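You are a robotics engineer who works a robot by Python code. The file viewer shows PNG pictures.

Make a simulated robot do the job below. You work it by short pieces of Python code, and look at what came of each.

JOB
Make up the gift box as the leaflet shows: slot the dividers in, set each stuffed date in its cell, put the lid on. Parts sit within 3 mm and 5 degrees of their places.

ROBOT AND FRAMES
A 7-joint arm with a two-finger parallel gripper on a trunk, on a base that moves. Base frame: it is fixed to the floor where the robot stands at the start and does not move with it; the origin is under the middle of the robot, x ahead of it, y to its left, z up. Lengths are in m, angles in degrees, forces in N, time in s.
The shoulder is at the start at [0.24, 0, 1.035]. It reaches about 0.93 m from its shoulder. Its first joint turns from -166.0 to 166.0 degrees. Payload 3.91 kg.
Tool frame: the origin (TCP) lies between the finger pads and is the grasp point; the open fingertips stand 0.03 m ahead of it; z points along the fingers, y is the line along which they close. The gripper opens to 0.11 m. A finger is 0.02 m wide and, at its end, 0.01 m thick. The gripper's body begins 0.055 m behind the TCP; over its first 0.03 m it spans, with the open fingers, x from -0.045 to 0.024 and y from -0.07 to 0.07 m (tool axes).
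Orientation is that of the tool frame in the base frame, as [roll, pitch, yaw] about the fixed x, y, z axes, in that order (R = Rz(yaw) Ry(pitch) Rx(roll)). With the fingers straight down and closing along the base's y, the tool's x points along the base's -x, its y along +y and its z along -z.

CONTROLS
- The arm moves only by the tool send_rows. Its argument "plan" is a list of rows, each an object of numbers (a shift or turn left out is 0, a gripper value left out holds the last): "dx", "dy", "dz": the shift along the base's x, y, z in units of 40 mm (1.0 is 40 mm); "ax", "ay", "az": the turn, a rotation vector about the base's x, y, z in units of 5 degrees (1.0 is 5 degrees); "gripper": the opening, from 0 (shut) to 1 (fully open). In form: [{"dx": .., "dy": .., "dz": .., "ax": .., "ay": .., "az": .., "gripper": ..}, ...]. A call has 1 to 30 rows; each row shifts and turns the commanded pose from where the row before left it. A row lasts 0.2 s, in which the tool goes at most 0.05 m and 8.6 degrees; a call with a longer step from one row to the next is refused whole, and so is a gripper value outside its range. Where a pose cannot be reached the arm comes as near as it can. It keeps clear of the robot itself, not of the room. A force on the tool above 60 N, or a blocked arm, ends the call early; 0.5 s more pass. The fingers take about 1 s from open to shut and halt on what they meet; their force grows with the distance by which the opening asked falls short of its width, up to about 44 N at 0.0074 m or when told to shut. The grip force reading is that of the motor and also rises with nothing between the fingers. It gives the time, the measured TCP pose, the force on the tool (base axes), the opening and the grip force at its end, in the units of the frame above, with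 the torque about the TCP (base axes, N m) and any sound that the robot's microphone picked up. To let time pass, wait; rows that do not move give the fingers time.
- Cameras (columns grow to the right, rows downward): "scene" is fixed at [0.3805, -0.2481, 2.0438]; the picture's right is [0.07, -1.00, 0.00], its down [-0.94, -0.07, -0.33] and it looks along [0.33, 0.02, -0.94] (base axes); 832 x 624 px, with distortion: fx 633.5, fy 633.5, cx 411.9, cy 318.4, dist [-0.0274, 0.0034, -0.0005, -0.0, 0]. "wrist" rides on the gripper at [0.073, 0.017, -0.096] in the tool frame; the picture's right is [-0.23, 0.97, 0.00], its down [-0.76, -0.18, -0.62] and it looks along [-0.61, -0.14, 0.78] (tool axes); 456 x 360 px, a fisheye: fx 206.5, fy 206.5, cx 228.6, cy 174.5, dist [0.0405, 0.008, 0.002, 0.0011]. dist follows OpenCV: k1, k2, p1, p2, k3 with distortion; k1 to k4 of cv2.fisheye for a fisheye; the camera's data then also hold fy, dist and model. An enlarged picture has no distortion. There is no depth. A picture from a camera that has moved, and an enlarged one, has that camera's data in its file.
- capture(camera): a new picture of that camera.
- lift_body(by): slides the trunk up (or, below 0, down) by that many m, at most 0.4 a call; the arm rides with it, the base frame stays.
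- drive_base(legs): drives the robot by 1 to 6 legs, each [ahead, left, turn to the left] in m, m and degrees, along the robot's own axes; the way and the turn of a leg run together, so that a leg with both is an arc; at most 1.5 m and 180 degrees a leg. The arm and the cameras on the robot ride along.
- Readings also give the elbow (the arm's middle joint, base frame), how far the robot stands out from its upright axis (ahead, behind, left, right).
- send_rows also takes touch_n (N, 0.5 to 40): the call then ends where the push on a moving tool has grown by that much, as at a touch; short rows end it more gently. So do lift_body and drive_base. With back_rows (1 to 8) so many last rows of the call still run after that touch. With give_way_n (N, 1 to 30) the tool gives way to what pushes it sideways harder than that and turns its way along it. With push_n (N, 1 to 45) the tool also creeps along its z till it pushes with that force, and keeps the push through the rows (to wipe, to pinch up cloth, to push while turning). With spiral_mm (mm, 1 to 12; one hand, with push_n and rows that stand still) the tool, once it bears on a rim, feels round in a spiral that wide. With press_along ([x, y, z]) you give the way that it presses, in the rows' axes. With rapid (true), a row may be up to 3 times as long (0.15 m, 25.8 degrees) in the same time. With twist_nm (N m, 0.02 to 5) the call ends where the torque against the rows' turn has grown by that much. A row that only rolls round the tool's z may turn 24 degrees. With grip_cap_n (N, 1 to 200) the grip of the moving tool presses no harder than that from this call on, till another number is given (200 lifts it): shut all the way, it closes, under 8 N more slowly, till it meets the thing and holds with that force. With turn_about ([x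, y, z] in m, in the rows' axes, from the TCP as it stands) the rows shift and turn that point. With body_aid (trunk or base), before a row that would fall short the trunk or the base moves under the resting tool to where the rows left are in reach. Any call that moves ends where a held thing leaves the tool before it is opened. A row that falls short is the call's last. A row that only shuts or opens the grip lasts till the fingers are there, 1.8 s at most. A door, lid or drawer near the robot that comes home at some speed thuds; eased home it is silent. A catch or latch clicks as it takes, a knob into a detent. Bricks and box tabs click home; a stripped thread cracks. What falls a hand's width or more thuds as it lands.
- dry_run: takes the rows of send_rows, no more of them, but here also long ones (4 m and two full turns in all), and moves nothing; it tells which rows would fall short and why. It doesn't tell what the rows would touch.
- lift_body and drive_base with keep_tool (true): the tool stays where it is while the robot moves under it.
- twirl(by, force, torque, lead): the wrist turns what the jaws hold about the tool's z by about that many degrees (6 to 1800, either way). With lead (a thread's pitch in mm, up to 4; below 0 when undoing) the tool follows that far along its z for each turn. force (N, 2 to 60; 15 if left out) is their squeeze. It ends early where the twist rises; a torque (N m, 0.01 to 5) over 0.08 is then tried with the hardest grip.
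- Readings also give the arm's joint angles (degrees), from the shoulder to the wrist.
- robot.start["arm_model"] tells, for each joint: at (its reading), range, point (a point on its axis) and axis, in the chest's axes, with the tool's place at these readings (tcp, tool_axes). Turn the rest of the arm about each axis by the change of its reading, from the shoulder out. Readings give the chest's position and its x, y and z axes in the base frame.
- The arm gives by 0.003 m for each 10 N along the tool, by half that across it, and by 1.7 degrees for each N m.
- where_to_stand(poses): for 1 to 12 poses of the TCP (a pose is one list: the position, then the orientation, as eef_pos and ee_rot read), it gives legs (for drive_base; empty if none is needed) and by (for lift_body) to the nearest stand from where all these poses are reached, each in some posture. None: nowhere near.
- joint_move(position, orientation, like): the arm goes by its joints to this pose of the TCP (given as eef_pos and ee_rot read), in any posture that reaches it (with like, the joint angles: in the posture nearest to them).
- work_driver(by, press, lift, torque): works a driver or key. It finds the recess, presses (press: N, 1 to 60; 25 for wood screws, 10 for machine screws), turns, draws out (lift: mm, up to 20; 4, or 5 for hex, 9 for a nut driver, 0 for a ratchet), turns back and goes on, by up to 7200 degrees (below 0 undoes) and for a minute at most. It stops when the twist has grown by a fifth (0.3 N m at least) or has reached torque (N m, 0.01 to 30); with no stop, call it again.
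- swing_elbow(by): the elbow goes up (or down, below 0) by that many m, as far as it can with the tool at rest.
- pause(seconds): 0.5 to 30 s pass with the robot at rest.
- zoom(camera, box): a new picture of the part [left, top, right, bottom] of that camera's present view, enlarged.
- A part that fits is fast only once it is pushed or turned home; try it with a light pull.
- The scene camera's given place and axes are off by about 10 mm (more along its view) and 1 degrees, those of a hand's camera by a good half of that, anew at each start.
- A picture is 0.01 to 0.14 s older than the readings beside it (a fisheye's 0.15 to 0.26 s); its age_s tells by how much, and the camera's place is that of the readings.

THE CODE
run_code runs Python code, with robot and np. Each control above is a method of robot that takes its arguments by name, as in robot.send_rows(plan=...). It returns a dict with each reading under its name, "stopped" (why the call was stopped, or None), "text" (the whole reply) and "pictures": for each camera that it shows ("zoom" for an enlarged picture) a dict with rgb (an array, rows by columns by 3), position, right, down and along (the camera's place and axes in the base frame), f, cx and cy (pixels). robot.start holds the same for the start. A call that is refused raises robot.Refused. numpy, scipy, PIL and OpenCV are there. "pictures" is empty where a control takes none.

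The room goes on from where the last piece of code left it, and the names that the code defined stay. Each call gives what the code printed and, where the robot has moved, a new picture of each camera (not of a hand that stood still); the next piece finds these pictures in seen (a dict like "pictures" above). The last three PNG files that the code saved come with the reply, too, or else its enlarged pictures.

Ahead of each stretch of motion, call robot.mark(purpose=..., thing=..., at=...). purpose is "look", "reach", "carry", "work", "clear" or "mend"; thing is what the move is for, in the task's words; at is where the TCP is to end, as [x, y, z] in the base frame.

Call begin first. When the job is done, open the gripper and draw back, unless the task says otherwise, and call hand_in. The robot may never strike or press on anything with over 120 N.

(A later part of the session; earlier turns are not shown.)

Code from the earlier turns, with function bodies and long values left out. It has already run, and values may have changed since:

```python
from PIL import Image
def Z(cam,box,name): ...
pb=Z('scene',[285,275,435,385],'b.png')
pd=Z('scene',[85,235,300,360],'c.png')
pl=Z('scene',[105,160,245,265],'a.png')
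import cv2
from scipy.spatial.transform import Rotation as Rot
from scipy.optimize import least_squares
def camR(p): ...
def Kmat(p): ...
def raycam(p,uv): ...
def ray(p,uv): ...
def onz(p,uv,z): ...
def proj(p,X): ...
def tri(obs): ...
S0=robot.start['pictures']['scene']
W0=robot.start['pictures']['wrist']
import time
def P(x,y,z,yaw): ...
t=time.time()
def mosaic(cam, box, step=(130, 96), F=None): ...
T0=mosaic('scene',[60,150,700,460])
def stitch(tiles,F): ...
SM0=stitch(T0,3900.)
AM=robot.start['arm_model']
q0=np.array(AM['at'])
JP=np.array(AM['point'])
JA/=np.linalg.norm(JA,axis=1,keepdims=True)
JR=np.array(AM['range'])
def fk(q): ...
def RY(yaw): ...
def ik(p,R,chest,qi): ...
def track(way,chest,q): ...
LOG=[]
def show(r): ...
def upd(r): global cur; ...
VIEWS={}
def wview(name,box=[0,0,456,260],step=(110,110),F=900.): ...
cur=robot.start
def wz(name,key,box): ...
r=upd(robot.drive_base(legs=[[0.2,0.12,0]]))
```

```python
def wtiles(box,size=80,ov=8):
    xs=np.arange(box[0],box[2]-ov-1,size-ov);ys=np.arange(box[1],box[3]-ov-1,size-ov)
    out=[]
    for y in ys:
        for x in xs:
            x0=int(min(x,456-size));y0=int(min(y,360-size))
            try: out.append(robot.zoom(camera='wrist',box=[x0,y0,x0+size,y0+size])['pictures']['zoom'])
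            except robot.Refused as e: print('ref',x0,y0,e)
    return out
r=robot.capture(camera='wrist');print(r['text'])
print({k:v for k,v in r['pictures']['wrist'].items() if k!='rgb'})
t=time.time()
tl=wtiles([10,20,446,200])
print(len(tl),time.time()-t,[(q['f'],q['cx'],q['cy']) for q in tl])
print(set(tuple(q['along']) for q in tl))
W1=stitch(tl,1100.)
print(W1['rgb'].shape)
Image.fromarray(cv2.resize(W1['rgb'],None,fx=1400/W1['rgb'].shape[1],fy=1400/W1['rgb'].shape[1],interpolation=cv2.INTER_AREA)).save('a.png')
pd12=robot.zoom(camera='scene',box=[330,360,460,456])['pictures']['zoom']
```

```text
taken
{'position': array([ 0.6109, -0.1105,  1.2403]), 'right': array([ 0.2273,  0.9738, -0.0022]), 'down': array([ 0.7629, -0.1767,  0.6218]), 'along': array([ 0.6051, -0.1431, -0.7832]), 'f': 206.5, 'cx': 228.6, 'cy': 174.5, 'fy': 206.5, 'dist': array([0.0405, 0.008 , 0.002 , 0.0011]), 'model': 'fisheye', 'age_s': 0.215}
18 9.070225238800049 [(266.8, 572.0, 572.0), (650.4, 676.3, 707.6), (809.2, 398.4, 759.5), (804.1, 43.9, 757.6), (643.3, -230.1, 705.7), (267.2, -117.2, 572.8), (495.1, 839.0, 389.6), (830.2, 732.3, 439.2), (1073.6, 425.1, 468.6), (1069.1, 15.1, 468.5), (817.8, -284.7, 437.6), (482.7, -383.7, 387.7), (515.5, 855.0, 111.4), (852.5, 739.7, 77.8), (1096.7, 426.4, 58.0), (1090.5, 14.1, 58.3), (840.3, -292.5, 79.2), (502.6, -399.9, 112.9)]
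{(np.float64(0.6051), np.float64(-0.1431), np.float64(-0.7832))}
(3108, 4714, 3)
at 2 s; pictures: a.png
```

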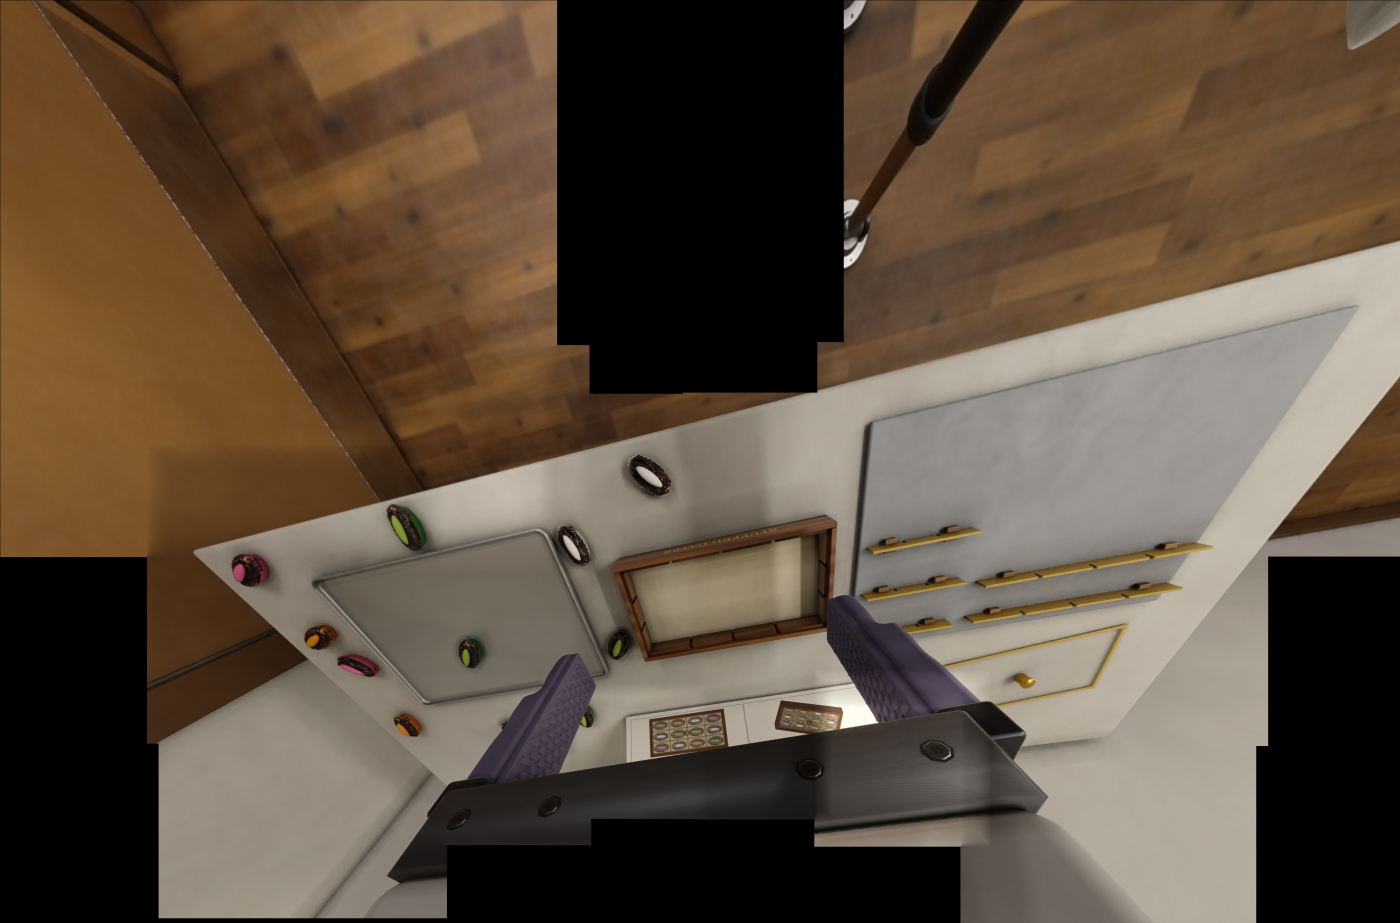

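```python
def Rcur(r=None): return Rot.from_euler('xyz',(r or cur)['ee_rot'],degrees=True)
def asR(y): return y if isinstance(y,Rot) else Rot.from_euler('xyz',[180,0,y],degrees=True)
CMD={'p':None,'R':None,'g':1.0}
def sync():
    CMD['p']=np.array(cur['eef_pos']);CMD['R']=Rcur()
def rows_for(way,grip=None,step=0.04,rstep=7.5,blend=0.03,ease=True,hold=0,gspan=(0,0.8)):
    """way: list of (pos, yaw or Rot). Rounded corners, even pace."""
    Ps=[CMD['p']]+[np.array(w[0],float) for w in way];Rs=[CMD['R']]+[asR(w[1]) for w in way]
    pts=[];rv=[]
    acc=np.zeros(3)
    for i in range(len(way)):
        d=(Rs[i+1]*Rs[i].inv()).as_rotvec()
        if len(way[i])>2 and way[i][2]:  # long way round
            a=np.linalg.norm(d);d=d/a*(a-2*np.pi)
        L=max(np.linalg.norm(Ps[i+1]-Ps[i]),np.degrees(np.linalg.norm(d))/rstep*step,1e-4)
        n=max(2,int(L/0.001))
        for s in np.arange(n)/n:
            pts.append(Ps[i]+(Ps[i+1]-Ps[i])*s);rv.append((Rot.from_rotvec(d*s)*Rs[i]).as_quat())
    pts.append(Ps[-1]);rv.append(Rs[-1].as_quat())
    pts=np.array(pts);rv=np.array(rv)
    for i in range(1,len(rv)):
        if rv[i]@rv[i-1]<0: rv[i]*=-1
    k=int(blend/0.001)
    if len(way)>1 and k>1:
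        k=min(k,len(pts)//2-1)
        def sm(a):
            e=np.r_[2*a[0]-a[k:0:-1],a,2*a[-1]-a[-2:-k-2:-1]];w=np.hanning(2*k+1);w/=w.sum()
            return np.stack([np.convolve(e[:,j],w,'valid') for j in range(a.shape[1])],1)
        pts=sm(pts);rv=sm(rv)
    RR=Rot.from_quat(rv)
    ds=np.maximum(np.linalg.norm(np.diff(pts,axis=0),axis=1)/step,np.degrees((RR[1:]*RR[:-1].inv()).magnitude())/rstep)
    S=np.r_[0,np.cumsum(ds)];tot=S[-1]
    if ease and tot>1.5:
        n=int(np.ceil(tot+1.1));w=np.ones(n);w[0]=0.55;w[-1]=0.35
    else:
        n=max(1,int(np.ceil(tot)));w=np.ones(n)
    u=np.r_[0,np.cumsum(w)]/w.sum()*tot
    idx=np.interp(u,S,np.arange(len(S)))
    PP=np.stack([np.interp(idx,np.arange(len(S)),pts[:,j]) for j in range(3)],1)
    QQ=Rot.from_quat(np.stack([np.interp(idx,np.arange(len(S)),rv[:,j]) for j in range(4)],1))
    PP[0]=Ps[0];PP[-1]=Ps[-1]
    rows=[]
    for i in range(n):
        d=(PP[i+1]-PP[i])/0.04;a=np.degrees((QQ[i+1]*QQ[i].inv()).as_rotvec())/5
        row=dict(dx=float(d[0]),dy=float(d[1]),dz=float(d[2]),ax=float(a[0]),ay=float(a[1]),az=float(a[2]))
        if grip is not None:
            s=np.clip(((i+1)/n-gspan[0])/(gspan[1]-gspan[0]),0,1)
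            if s>0: row['gripper']=float(grip)
        rows.append(row)
    rows+=[dict(dx=0.0) for _ in range(hold)]
    return rows,Ps[-1],Rs[-1]
def go(way,grip=None,dry=False,kw={},**k):
    rows,p,R=rows_for(way,grip,**k)
    if dry:
        print(len(rows),robot.dry_run(plan=rows[:30])['text']);return
    while rows:
        r=robot.send_rows(plan=rows[:30],**kw);rows=rows[30:]
        if r['stopped']: break
    upd(r)
    if r['stopped']: print(r['text']);sync()
    else:
        CMD['p']=p;CMD['R']=R
        print('  err mm',((np.array(r['eef_pos'])-p)*1000).round(1),'deg',np.degrees((Rcur()*R.inv()).as_rotvec()).round(2))
    if grip is not None: CMD['g']=grip
    return r
# mount of the wrist camera as given, from the start readings
Rm=Rcur(robot.start).as_matrix().T@camR(W0);tm=Rcur(robot.start).as_matrix().T@(W0['position']-np.array(robot.start['eef_pos']))
print(Rm,tm)
Rt=camR(W1)@Rm.T;print(W1['position']-Rt@tm,Rot.from_matrix(Rt).as_euler('xyz',degrees=True))
CMD['p']=W1['position']-Rt@tm;CMD['R']=Rot.from_matrix(Rt)
robot.mark(purpose='reach',thing='first long divider',at=[0.864,0.355,0.79])
go([([0.785,0.04,0.965],228)],dry=True)
r=go([([0.785,0.04,0.965],228)],grip=0.6)
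```

```text
[[-0.2283 -0.7611 -0.6071]
 [ 0.9736 -0.1783 -0.1426]
 [ 0.0003 -0.6236  0.7817]] [ 0.072   0.0168 -0.096 ]
[ 0.6827 -0.1274  1.1441] [-179.9226   -0.1548 -179.9437]
8 every row is in reach
t 3.8 pos [0.7829, 0.0402, 0.9671] rot [-179.8, 0.1, -132.3] F [0.2, -0.1, -0.5] M [-0.02, -0.02, -0.03] open 0.0656 gf 0.1 stop None
  q [-54.6, 103.3, 71.9, 129.3, 68.4, 95.1, 54.5] base [0.2092, 0.1196, -0.1] chest [0.3469, 0.1192, 1.0327] {}
  err mm [-2.1  0.2  2.1] deg [-0.06 -0.22 -0.3 ]
at 4 s; pictures: scene, wrist
```

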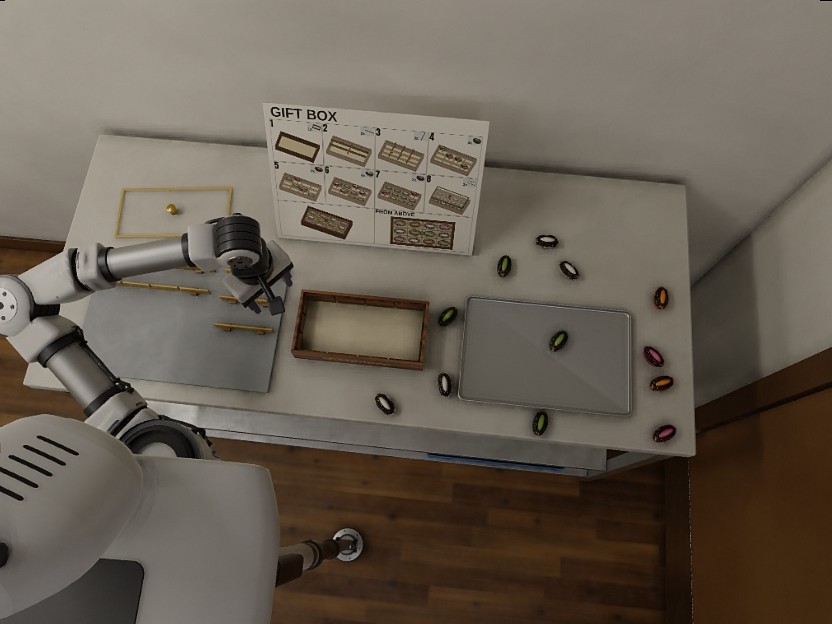

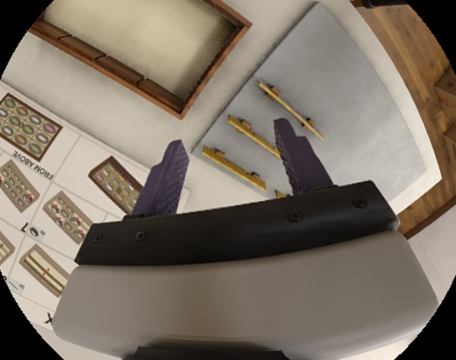

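```python
def tcp_of(p):
    Rt=camR(p)@Rm.T;Rt=Rot.from_matrix(Rt)
    return np.array(p['position'])-Rt.apply(tm),Rt
def settled():
    p=robot.capture(camera='wrist')['pictures']['wrist'];x,R=tcp_of(p)
    print('settled',x,R.as_euler('xyz',degrees=True).round(2),'err mm',((x-CMD['p'])*1000).round(1),'deg',np.degrees((R*CMD['R'].inv()).as_rotvec()).round(2))
    return p,x,R
def pano(box,F=1100.,size=76,lim=1.5):
    tl=wtiles(box,size=size)
    P=stitch(tl,F)
    x0=max(0,int(P['cx']-lim*F));y0=max(0,int(P['cy']-lim*F))
    P['rgb']=P['rgb'][y0:,x0:int(P['cx']+lim*F)].copy();P['cx']-=x0;P['cy']-=y0
    return P
def save(P,name,w=1300):
    im=P['rgb'] if isinstance(P,dict) else P
    s=min(1,w/max(im.shape[:2]));Image.fromarray(cv2.resize(im,None,fx=s,fy=s,interpolation=cv2.INTER_AREA)).save(name);return s
f2,_,_=settled()
W2=pano([60,0,400,210]);print(W2['rgb'].shape,save(W2,'a.png'))
S2=robot.zoom(camera='scene',box=[190,200,320,330])['pictures']['zoom'];save(S2,'b.png')
```

```text
settled [0.7825 0.0411 0.9668] [-179.94    0.1  -132.18] err mm [-2.5  1.1  1.8] deg [ 0.04 -0.11 -0.18]
(1971, 3165, 3) 0.4107424960505529
at 4 s; pictures: a.png, b.png
```

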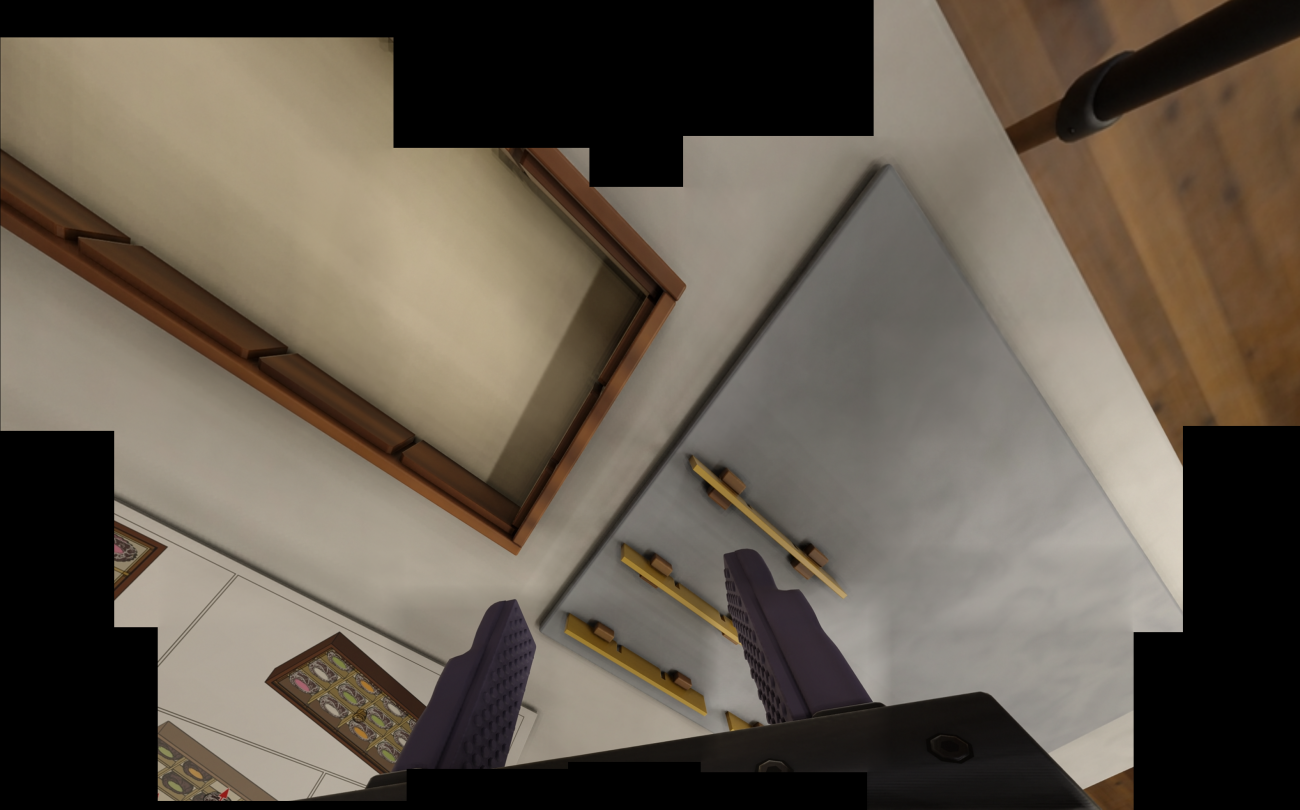

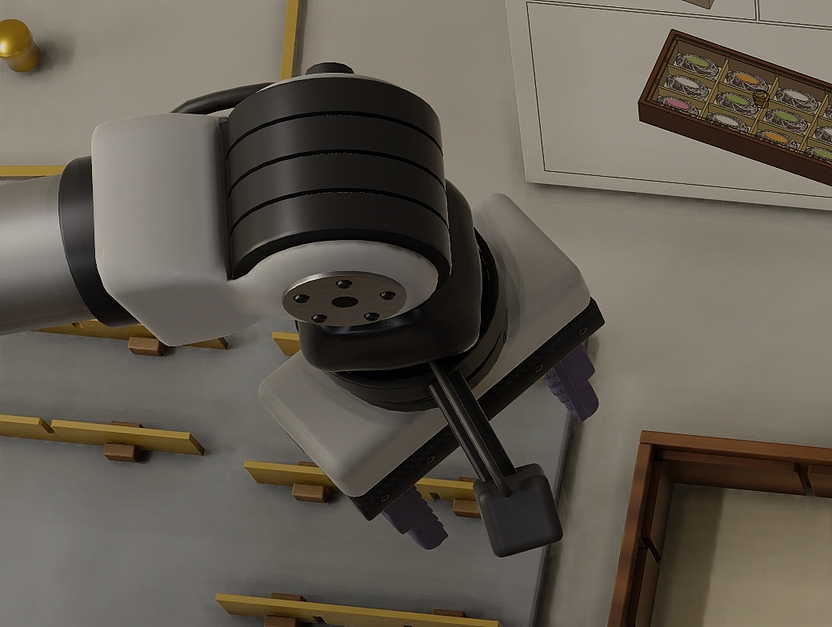

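```python
r=go([([0.862,0.35,0.865],268.3)],grip=0.3)
f3,_,_=settled()
W3=pano([120,0,340,210]);print(W3['rgb'].shape,save(W3,'a.png'))
S3=robot.zoom(camera='scene',box=[90,180,220,310])['pictures']['zoom'];save(S3,'b.png')
```

```text
t 6.6 pos [0.8604, 0.349, 0.8675] rot [179.9, -0.3, -91.9] F [-0.5, 0.2, -0.4] M [0.0, 0.0, 0.0] open 0.0328 gf 0.0 stop None
  q [-83.4, 93.2, 86.7, 108.6, 85.7, 92.2, 66.5] base [0.2092, 0.1196, -0.1] chest [0.3469, 0.1192, 1.0326] {}
  err mm [-1.6 -1.   2.5] deg [-0.3   0.11 -0.2 ]
settled [0.8606 0.3488 0.866 ] [179.86  -0.16 -91.9 ] err mm [-1.4 -1.2  1. ] deg [-0.15  0.15 -0.2 ]
(1881, 2426, 3) 0.5358615004122012
at 7 s; pictures: scene, wrist, a.png, b.png
```

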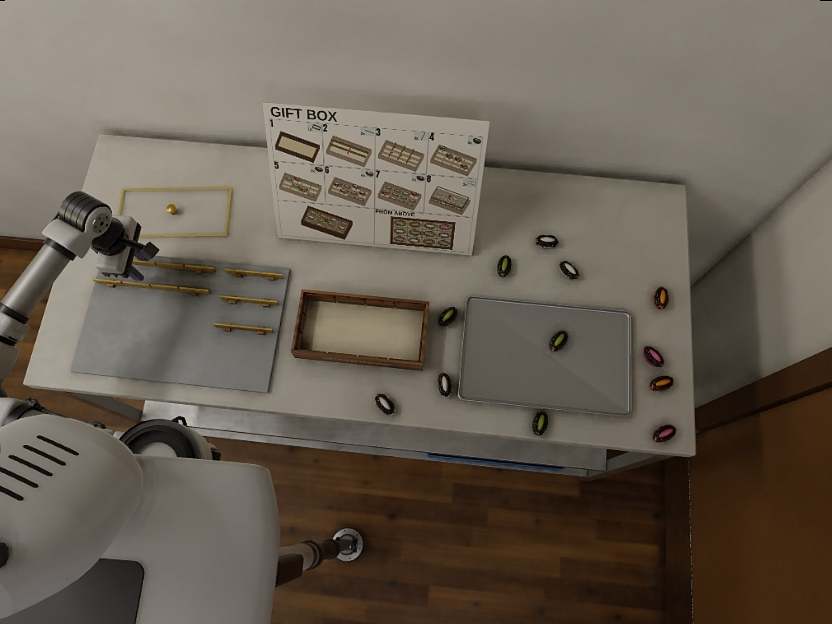

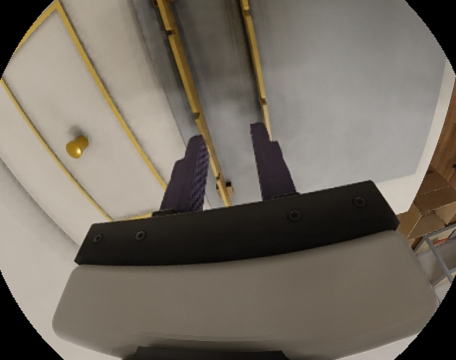

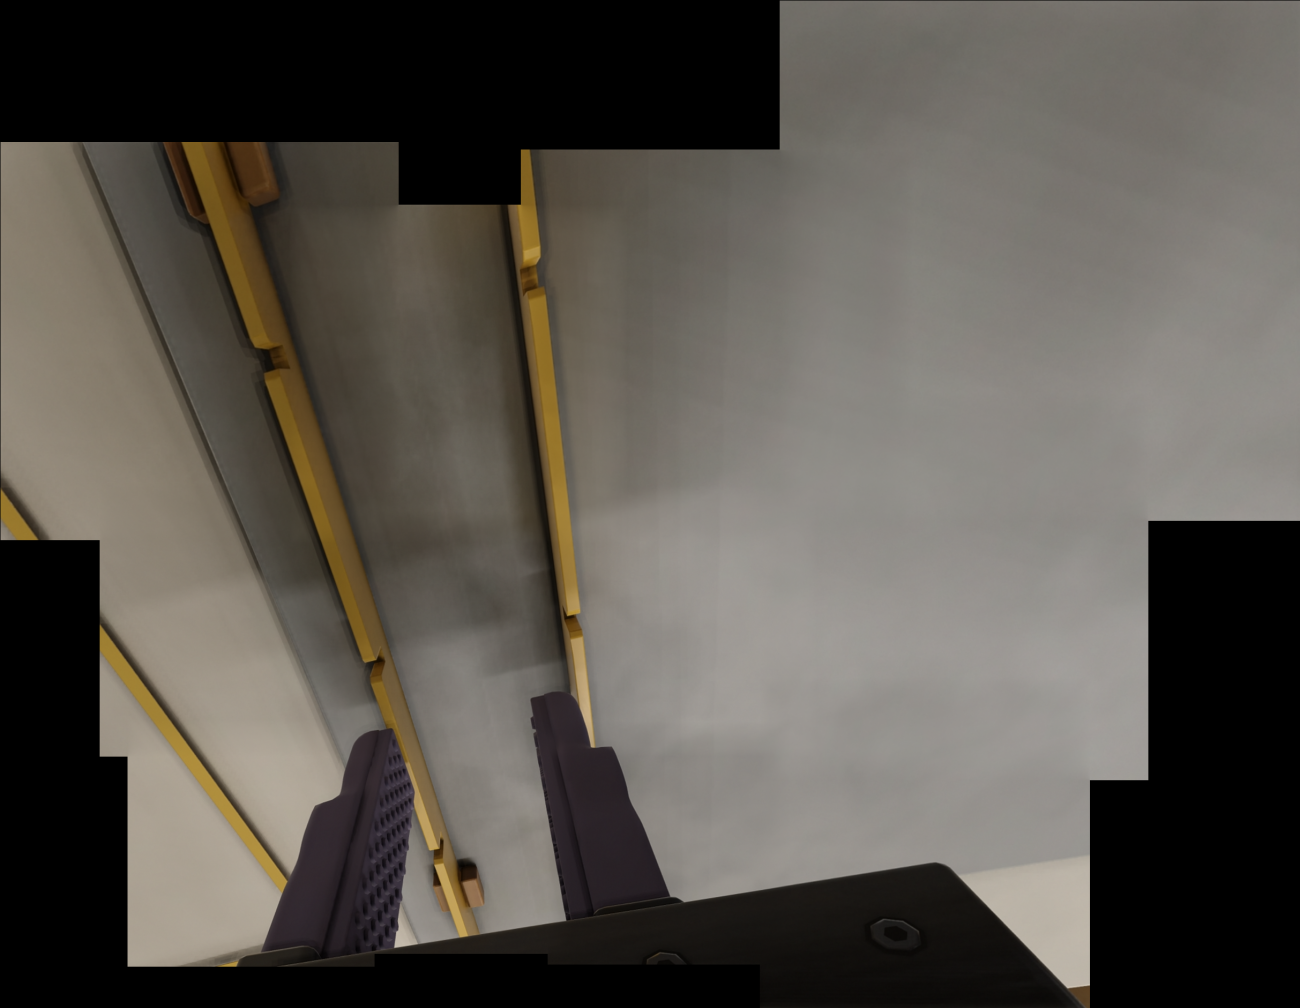

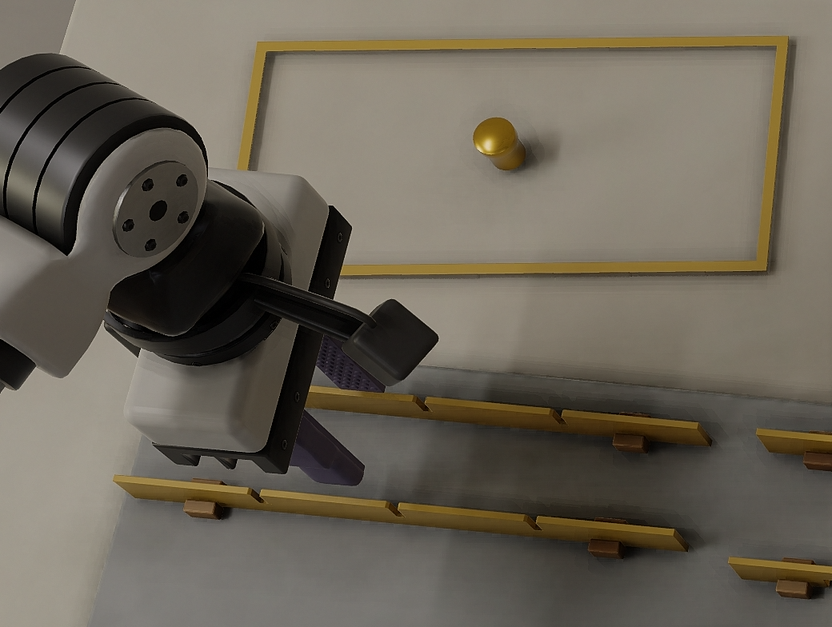

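```python
W3b=pano([40,60,200,230],size=76)   # lid side from here
from collections import OrderedDict
PAR=OrderedDict()
def addp(n,v,s): PAR[n]=[np.atleast_1d(np.array(v,float)),np.atleast_1d(np.array(v,float)).copy(),np.broadcast_to(np.array(s,float),np.atleast_1d(v).shape).copy()]
def getP(): return {k:v[0] for k,v in PAR.items()}
addp('sc',[0]*6,[.01,.01,.015,.017,.017,.017]);addp('wm',[0]*6,[.005]*3+[.01]*3)
VW={}
def addview(n,p,kind,opening=None,sig=(.0004,.0012)):
    VW[n]=dict(p=p,kind=kind,opening=opening)
    if kind=='w':
        VW[n]['tcp']=tcp_of(p)
        if 'v_'+n not in PAR: addp('v_'+n,[0]*6,[sig[0]]*3+[sig[1]]*3)
def toolpose(n,P):
    x,R=VW[n]['tcp'];d=P['v_'+n]
    return x+d[:3],(Rot.from_rotvec(d[3:])*R).as_matrix()
def mount(P): return tm+P['wm'][:3],Rot.from_rotvec(P['wm'][3:]).as_matrix()@Rm
def fixcam(p,kind,P=None,pose=None):
    P=P or getP();o={k:v for k,v in p.items()}
    if kind=='s':
        R=Rot.from_rotvec(P['sc'][3:]).as_matrix()@camR(p);o['position']=p['position']+P['sc'][:3]
    else:
        if pose is None:
            x,Rt=tcp_of(p);Rt=Rt.as_matrix()
        else: x,Rt=pose
        t,M=mount(P);R=Rt@M;o['position']=x+Rt@t
    o['right'],o['down'],o['along']=R.T
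    return o
def cam(n,P=None):
    P=P or getP();v=VW[n]
    return fixcam(v['p'],v['kind'],P,toolpose(n,P) if v['kind']=='w' else None)
addview('S0',SM0,'s');addview('pb',pb,'s');addview('pd',pd,'s');addview('pl',pl,'s')
addview('W1',W1,'w',0.11);addview('W2',W2,'w',0.066);addview('W3',W3,'w',0.033)
addp('zt',[.75],.05)
addp('box',[.794,-.113,np.radians(-1.9)],[.05,.05,.1]);addp('boxd',[.1396,.2728,.795,.007],[.01,.01,.05,.003])
for n,(x,y) in dict(L1=(.8637,.356),L2=(.916,.3546),S1=(.7825,.1395),S2=(.8455,.1375),S3=(.9087,.1356)).items(): addp(n,[x,y,np.radians(-1.7)],[.05,.05,.1])
addp('div',[.2587,.126,.004,.775,.0635,.755],[.01,.01,.002,.05,.005,.05]) # long, short, thick, ztop, pitch, zbot
addp('lid',[1.0548,.349,np.radians(4.7)],[.05,.05,.1]);addp('lidd',[.1268,.258,.754,.005],[.01,.01,.05,.003])
addp('fin',[.01,0,.03],[.001,.0007,.0005])
def loc(P,n,x,y,z):
    c=P[n];s,co=np.sin(c[2]),np.cos(c[2]);return np.array([c[0]+co*x-s*y,c[1]+s*x+co*y,z])
def boxc(sx,sy,ins=0,z=None): return lambda P:loc(P,'box',sx*(P['boxd'][0]/2-ins*P['boxd'][3]),sy*(P['boxd'][1]/2-ins*P['boxd'][3]),P['boxd'][2] if z is None else P[z][0])
def dend(n,sy,sx=0): return lambda P:loc(P,n,sx*P['div'][2]/2,sy*P['div'][0 if n[0]=='L' else 1]/2,P['div'][3])
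def notch(n,k): return lambda P:loc(P,n,0,k*P['div'][4],P['div'][3])
def lidc(sx,sy,ins=0): return lambda P:loc(P,'lid',sx*(P['lidd'][0]/2-ins*P['lidd'][3]),sy*(P['lidd'][1]/2-ins*P['lidd'][3]),P['lidd'][2])
def fing(v,sx,sy,dz=0):
    def f(P):
        x,R=toolpose(v,P);return x+R@np.array([sx*P['fin'][0],sy*(VW[v]['opening']/2+P['fin'][1]),P['fin'][2]-dz])
    return f
PTS=[]
def ap(v,f,uv,s=1,sig=2.): PTS.append((v,f,np.array(uv,float)/s,sig/s))
s1,s2,s3=1400/4714,0.4107425,0.5358615
for c,uv in [((1,1),(92,87)),((1,-1),(800,156)),((-1,-1),(765,508)),((-1,1),(33,435))]: ap('pb',boxc(*c),uv)
for c,uv in [((-1,-1),(616,571)),((-1,1),(837,528)),((1,-1),(646,660))]: ap('W1',boxc(*c),uv,s1)
for c,uv in [((-1,1),(679,300)),((1,1),(517,555))]: ap('W2',boxc(*c),uv,s2)
for n,sy,uv in [('S1',1,(499,414)),('S1',-1,(724,436)),('S2',1,(522,309)),('S2',-1,(744,329)),('S3',1,(544,206)),('S3',-1,(763,226)),('L2',1,(55,159)),('L2',-1,(498,201)),('L1',1,(30,243)),('L1',-1,(480,285))]: ap('pd',dend(n,sy),uv)
for n,sy,uv in [('S1',-1,(693,463)),('S1',1,(845,597)),('S2',-1,(623,555)),('S3',-1,(567,630)),('S3',1,(707,714))]: ap('W2',dend(n,sy),uv,s2)
for n,k,uv in [('L1',1,(143,253)),('L1',0,(252,263)),('L1',-1,(363,274)),('L2',1,(166,168)),('L2',0,(274,178)),('L2',-1,(384,189))]: ap('pd',notch(n,k),uv)
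for n,k,uv in [('L1',-1,(534,276)),('L1',0,(574,624)),('L2',-1,(268,360)),('L2',0,(373,671)),('L2',1,(436,853))]: ap('W3',notch(n,k),uv,s3,3)
for c,uv in [((1,1),(104,172)),((1,-1),(754,165)),((-1,-1),(727,452)),((-1,1),(59,459))]: ap('pl',lidc(*c),uv)
for c,uv in [((-1,1),(1127,625)),((1,1),(1095,687))]: ap('W1',lidc(*c),uv,s1)
for v,s,c,uv in [('W3',s3,(1,1),(531,699)),('W3',s3,(1,-1),(391,729)),('W2',s2,(1,1),(724,555)),('W2',s2,(1,-1),(515,599)),('W2',s2,(-1,-1),(536,646)),('W1',s1,(1,1),(828,601)),('W1',s1,(-1,1),(828,643)),('W1',s1,(1,-1),(580,655)),('W1',s1,(-1,-1),(596,686))]: ap(v,fing(v,*c),uv,s)
EDG=[]  # (view,f0,f1,uv samples,sigma)
def solve(free=None,verbose=True):
    keys=[k for k in PAR if free is None or k in free];P0=getP()
    x0=np.concatenate([(PAR[k][0]-PAR[k][1])/PAR[k][2] for k in keys])
    def un(x):
        P=dict(P0);i=0
        for k in keys:
            n=len(PAR[k][0]);P[k]=PAR[k][1]+x[i:i+n]*PAR[k][2];i+=n
        return P
    def res(x,split=False):
        P=un(x);C={};out=[]
        def c(v):
            if v not in C: C[v]=cam(v,P)
            return C[v]
        for v,f,uv,sg in PTS: out.append((proj(c(v),f(P))[0]-uv)/sg)
        for v,f0,f1,uv,sg,_ in EDG:
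            cc=c(v);n=np.cross(f0(P)-cc['position'],f1(P)-cc['position'])@camR(cc)
            out.append((((uv-[cc['cx'],cc['cy']])/cc['f'])@n[:2]+n[2])/np.hypot(n[0],n[1])*cc['f']/sg)
        if split: return out
        r=np.concatenate(out);r=np.sign(r)*np.sqrt(8*(np.sqrt(1+r*r/4)-1))
        return np.r_[r,x]
    s=least_squares(res,x0,x_scale='jac',max_nfev=30)
    P=un(s.x);cov=np.linalg.inv(s.jac.T@s.jac);sd=np.sqrt(np.diag(cov));i=0
    for k in keys:
        n=len(P[k]);PAR[k][0]=P[k]
        if verbose: print(k,(P[k]*1000).round(1),'+-',(sd[i:i+n]*PAR[k][2]*1000).round(1))
        i+=n
    return res(s.x,True)
o=solve();print([ (PTS[i][0],o[i].round(1)) for i in range(len(PTS)) if np.abs(o[i]).max()>1.2])
```

```text
sc [ -1.8 -10.4  -1.7   2.1   6.4   8.7] +- [7.8 6.4 7.2 5.3 6.5 3.4]
wm [-3.   2.4 -4.4 22.9 17.3 -4.8] +- [1.1 0.8 1.5 5.1 5.2 3.5]
v_W1 [-0.3 -0.1 -0.1 -0.4  1.   0.2] +- [0.4 0.4 0.4 1.2 1.2 1.2]
v_W2 [ 0.3  0.3  0.2  0.4 -0.5 -0.1] +- [0.4 0.4 0.4 1.2 1.2 1.2]
v_W3 [-0.  -0.1 -0.1 -0.   0.   0.2] +- [0.4 0.4 0.4 1.2 1.2 1.2]
zt [750.] +- [50.]
box [ 770.4 -121.5  -25.3] +- [1.6 1.4 4.3]
boxd [134.5 263.8 830.1   7. ] +- [1.3 1.8 3.6 3. ]
L1 [829.5 328.6 -24.5] +- [0.7 1.  6.6]
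L2 [880.1 327.2 -25.9] +- [0.8 1.1 6. ]
S1 [752.9 118.9 -31.6] +- [0.9 1.1 9.3]
S2 [813.2 117.6 -28.2] +- [ 1.1  1.1 12.3]
S3 [873.8 116.4 -20.9] +- [ 1.2  1.2 11.6]
div [248.8 121.2   4.  822.9  61.2 755. ] +- [ 1.5  0.8  2.   2.2  0.6 50. ]
lid [1033.2  341.3   89.1] +- [5.5 5.  5.1]
lidd [125.  255.6 761.8   5. ] +- [ 1.6  2.7 10.1  3. ]
fin [ 9.7  0.5 30.1] +- [0.3 0.4 0.5]
[('W1', array([-2. , -2.1])), ('W1', array([-1. , -3.9])), ('W2', array([1.2, 0.2])), ('W1', array([-0.9, -1.6]))]
at 7 s; pictures: 118_zoom.png, 119_zoom.png, 120_zoom.png
```

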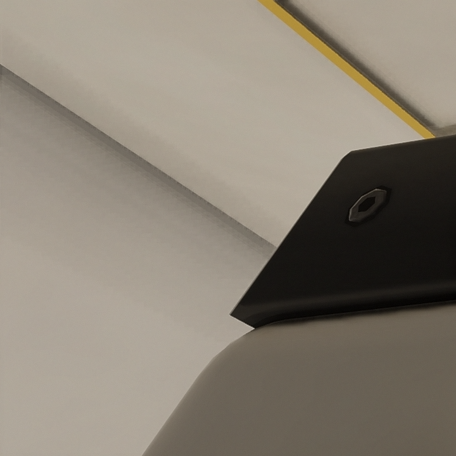

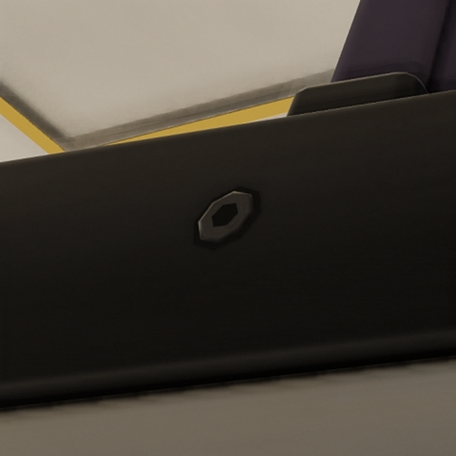

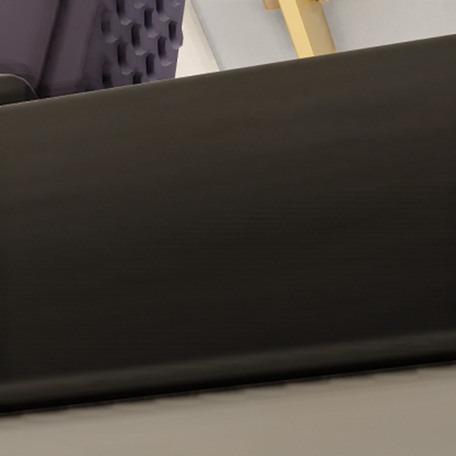

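```python
def crop(P,x0,y0,x1,y1,name=None,w=1200,gain=1.0):
    s=w/max(x1-x0,y1-y0)
    M=np.array([[s,0,-s*x0],[0,s,-s*y0]])
    im=cv2.warpAffine(P['rgb'],M,(int((x1-x0)*s),int((y1-y0)*s)),flags=cv2.INTER_CUBIC)
    if gain!=1: im=(255*(im/255.)**(1/gain)).astype(np.uint8)
    o={k:P[k] for k in('position','right','down','along')};o.update(f=P['f']*s,cx=(P['cx']-x0)*s,cy=(P['cy']-y0)*s,rgb=im)
    if name: Image.fromarray(im).save(name)
    return o
cA=crop(W1,2800,1650,4150,2450,'a.png',1350,1.2)
cB=crop(W1,1850,1500,2900,2300,'b.png',1260,1.2)
cC=crop(W1,600,1650,2100,2550,'c.png',1350,1.2)
```

```text
at 7 s; pictures: a.png, b.png, c.png
```

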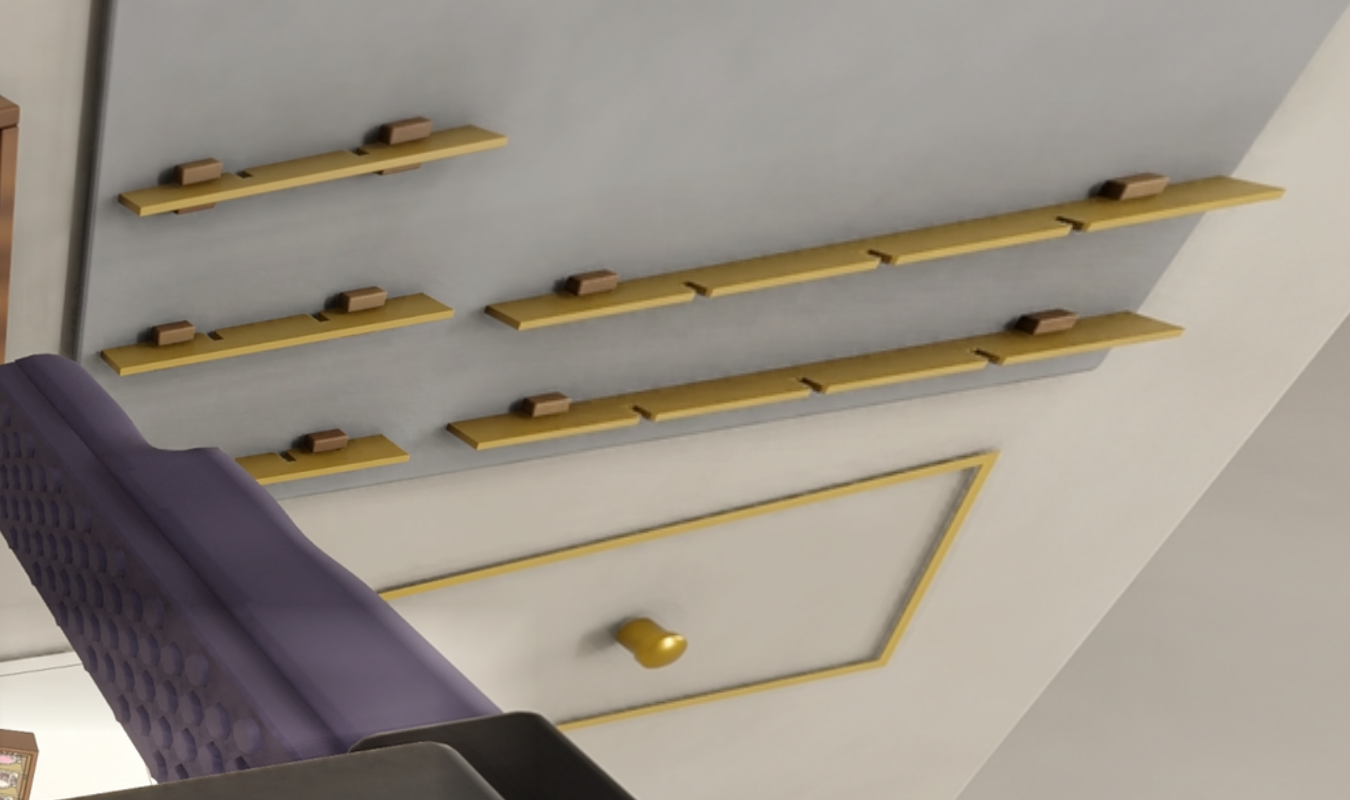

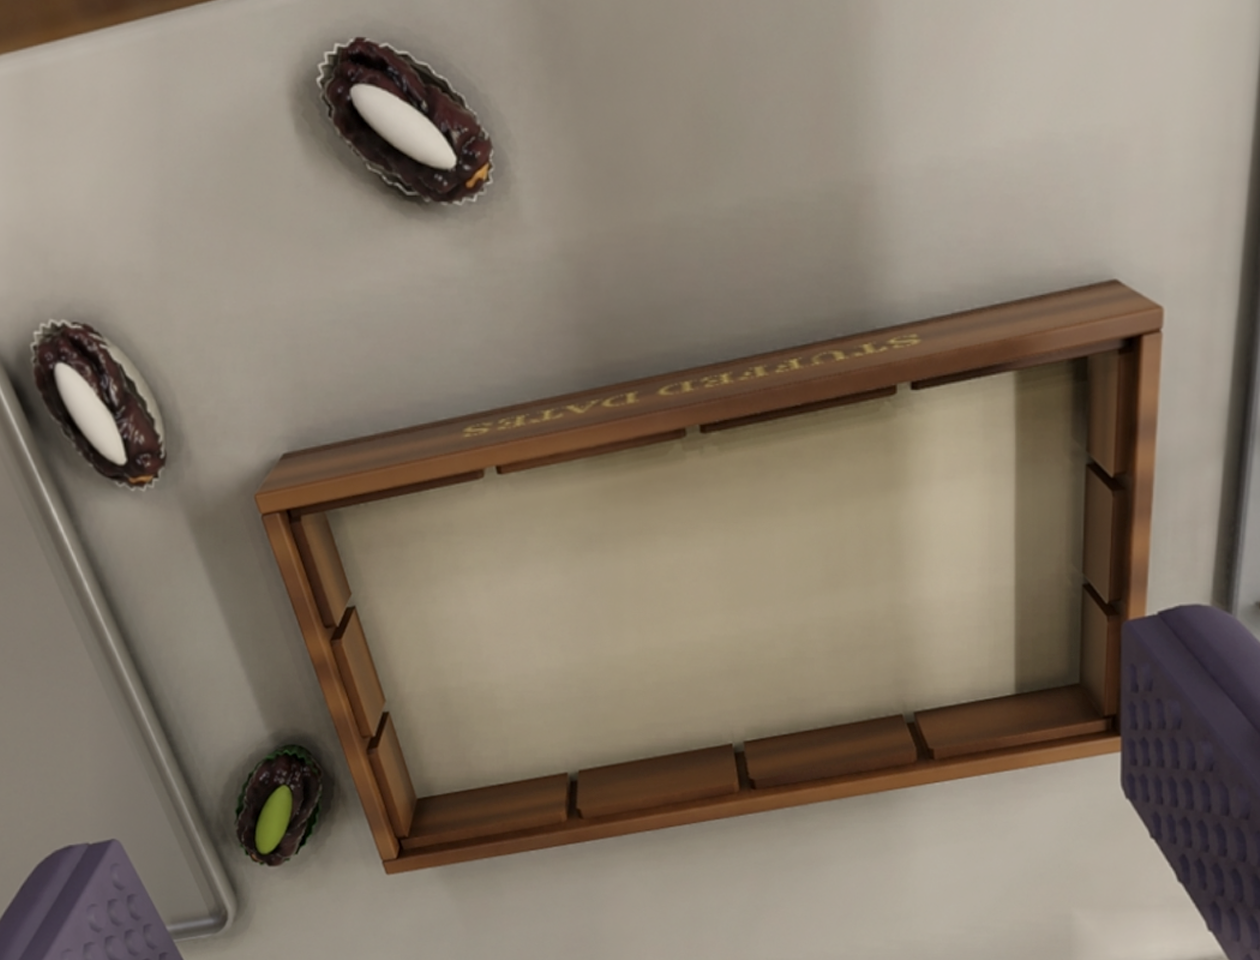

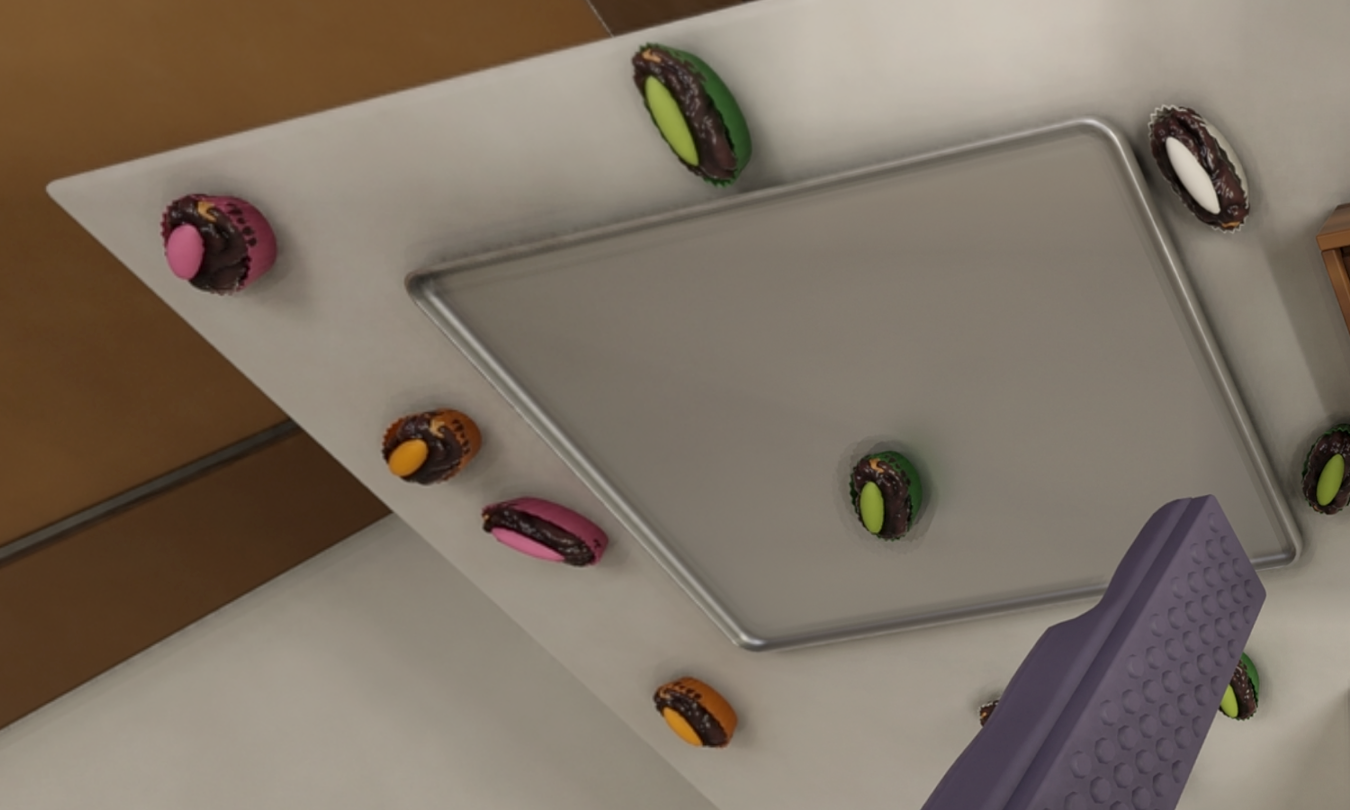

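```python
def c2(c,base,uv): return (np.array(uv,float)-[c['cx'],c['cy']])/c['f']*base['f']+[base['cx'],base['cy']]
PTS[:]=[p for p in PTS if p[0]!='W1']
def apc(v,c,f,uv,sig=2.): PTS.append((v,f,c2(c,VW[v]['p'],uv),sig*VW[v]['p']['f']/c['f']))
for n,sy,uv in [('S1',-1,(141,211)),('S1',1,(507,141)),('S2',-1,(122,371)),('S2',1,(453,312)),('S3',1,(409,457)),('L1',-1,(521,326)),('L1',1,(1283,191)),('L2',-1,(478,446)),('L2',1,(1184,330))]: apc('W1',cA,dend(n,sy),uv)
for c,uv in [((-1,1),(998,451)),((1,1),(886,665))]: apc('W1',cA,lidc(*c),uv)
for c,uv in [((-1,-1),(256,496)),((-1,1),(1162,308)),((1,-1),(387,874))]: apc('W1',cB,boxc(*c),uv)
for c,uv in [((-1,-1),(285,454)),((-1,1),(1117,280))]: apc('W1',cB,boxc(*c,z='zt'),uv)
for c,uv in [((-1,-1),(763,539)),((-1,1),(55,468))]: ap('pb',boxc(*c,z='zt'),uv)
def dbot(n,sy,sx): return lambda P:loc(P,n,sx*P['div'][2]/2,sy*P['div'][0 if n[0]=='L' else 1]/2,P['div'][5])
for n,sy,uv in [('S1',-1,(119,196)),('S1',1,(474,125)),('S2',-1,(101,353)),('S2',1,(421,293)),('L1',-1,(487,307)),('L1',1,(1231,176)),('L2',-1,(447,426)),('L2',1,(1131,311))]: apc('W1',cA,dbot(n,sy,-1),uv)
for n,sy,uv in [('L2',1,(72,176)),('L2',-1,(508,217)),('L1',1,(47,259)),('L1',-1,(490,301)),('S3',1,(553,222)),('S3',-1,(770,242)),('S2',1,(531,324)),('S2',-1,(751,345)),('S1',1,(508,429)),('S1',-1,(732,450))]: ap('pd',dbot(n,sy,-1),uv)
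apc('W1',cB,fing('W1',1,1),(1122,623),4);apc('W1',cB,fing('W1',-1,1),(1122,790),4)
apc('W1',cC,fing('W1',1,-1),(1212,495),3);apc('W1',cC,fing('W1',-1,-1),(1266,595),3)
# almonds
def almond(P,uv,col,rad):
    u,v=int(uv[0]),int(uv[1]);x0,y0=max(0,u-rad),max(0,v-rad);im=P['rgb'][y0:v+rad,x0:u+rad].astype(float)
    im=cv2.GaussianBlur(im,(0,0),1.0);R,G,B=im[...,0],im[...,1],im[...,2]
    c=np.median(im[v-y0-2:v-y0+3,u-x0-2:u-x0+3].reshape(-1,3),0)
    ch=im/(im.sum(2,keepdims=True)+1e-6);m=(np.linalg.norm(ch-c/c.sum(),axis=2)<dict(G=.13,O=.12,P=.07,W=.035)[col])&(im.sum(2)>0.5*c.sum())
    k=max(3,rad//14)|1
    m=cv2.morphologyEx(m.astype(np.uint8),cv2.MORPH_OPEN,cv2.getStructuringElement(cv2.MORPH_ELLIPSE,(k,k)))
    n,l=cv2.connectedComponents(m);m=(l==l[v-y0,u-x0])
    cs=max(cv2.findContours(m.astype(np.uint8),cv2.RETR_EXTERNAL,cv2.CHAIN_APPROX_NONE)[0],key=len)
    e=cv2.fitEllipse(cs);return ((e[0][0]+x0,e[0][1]+y0),e[1],e[2]),cs[:,0]+[x0,y0]
DS=dict(G1=(504,265),G2=(448,316),G3=(559,340),G4=(540,422),W1=(546,241),W2=(569,270),W3=(445,384),W4=(385,404),O1=(661,297),O2=(661,383),P1=(653,356),P2=(664,433))
AL={}
def s2m(uv,Pm): 
    n=raycam(S0,uv)[0];return n[:2]/n[2]*Pm['f']+[Pm['cx'],Pm['cy']]
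ims=[]
for n,uv in DS.items():
    Pm=pd12 if n=='W4' else SM0
    e,cs=almond(Pm,s2m(uv,Pm),n[0],90);AL[n]=(Pm,e,cs)
    im=Pm['rgb'].copy();cv2.ellipse(im,e,(0,255,255),1);u,v=map(int,e[0]);ims.append(cv2.resize(im[v-110:v+110,u-110:u+110],(300,300)))
    print(n,np.round(e[0],1),np.round(e[1],1),round(e[2],1))
Image.fromarray(np.vstack([np.hstack(ims[i:i+4]) for i in (0,4,8)])).save('a.png')
```

```text
G1 [2760.8  722.8] [27.4 81.1] 13.4
G2 [2411.4 1035. ] [27.8 88. ] 43.5
G3 [3098.2 1186.5] [29.7 88. ] 37.1
G4 [2984.4 1697.4] [30.4 94.7] 13.7
W1 [3025.9  568. ] [27.6 87.4] 94.2
W2 [3165.6  747.1] [27.5 89.4] 134.2
W3 [2391.5 1457. ] [30.  93.8] 171.6
W4 [348.4 282.4] [31.7 97.9] 140.2
O1 [3741.1  920.7] [29.8 84.8] 3.4
O2 [3743.3 1450.7] [31.1 91.7] 73.8
P1 [3694.  1284.2] [29.  97.8] 136.9
P2 [3761.4 1763.7] [33.2 93.4] 63.0
at 7 s; pictures: a.png
```

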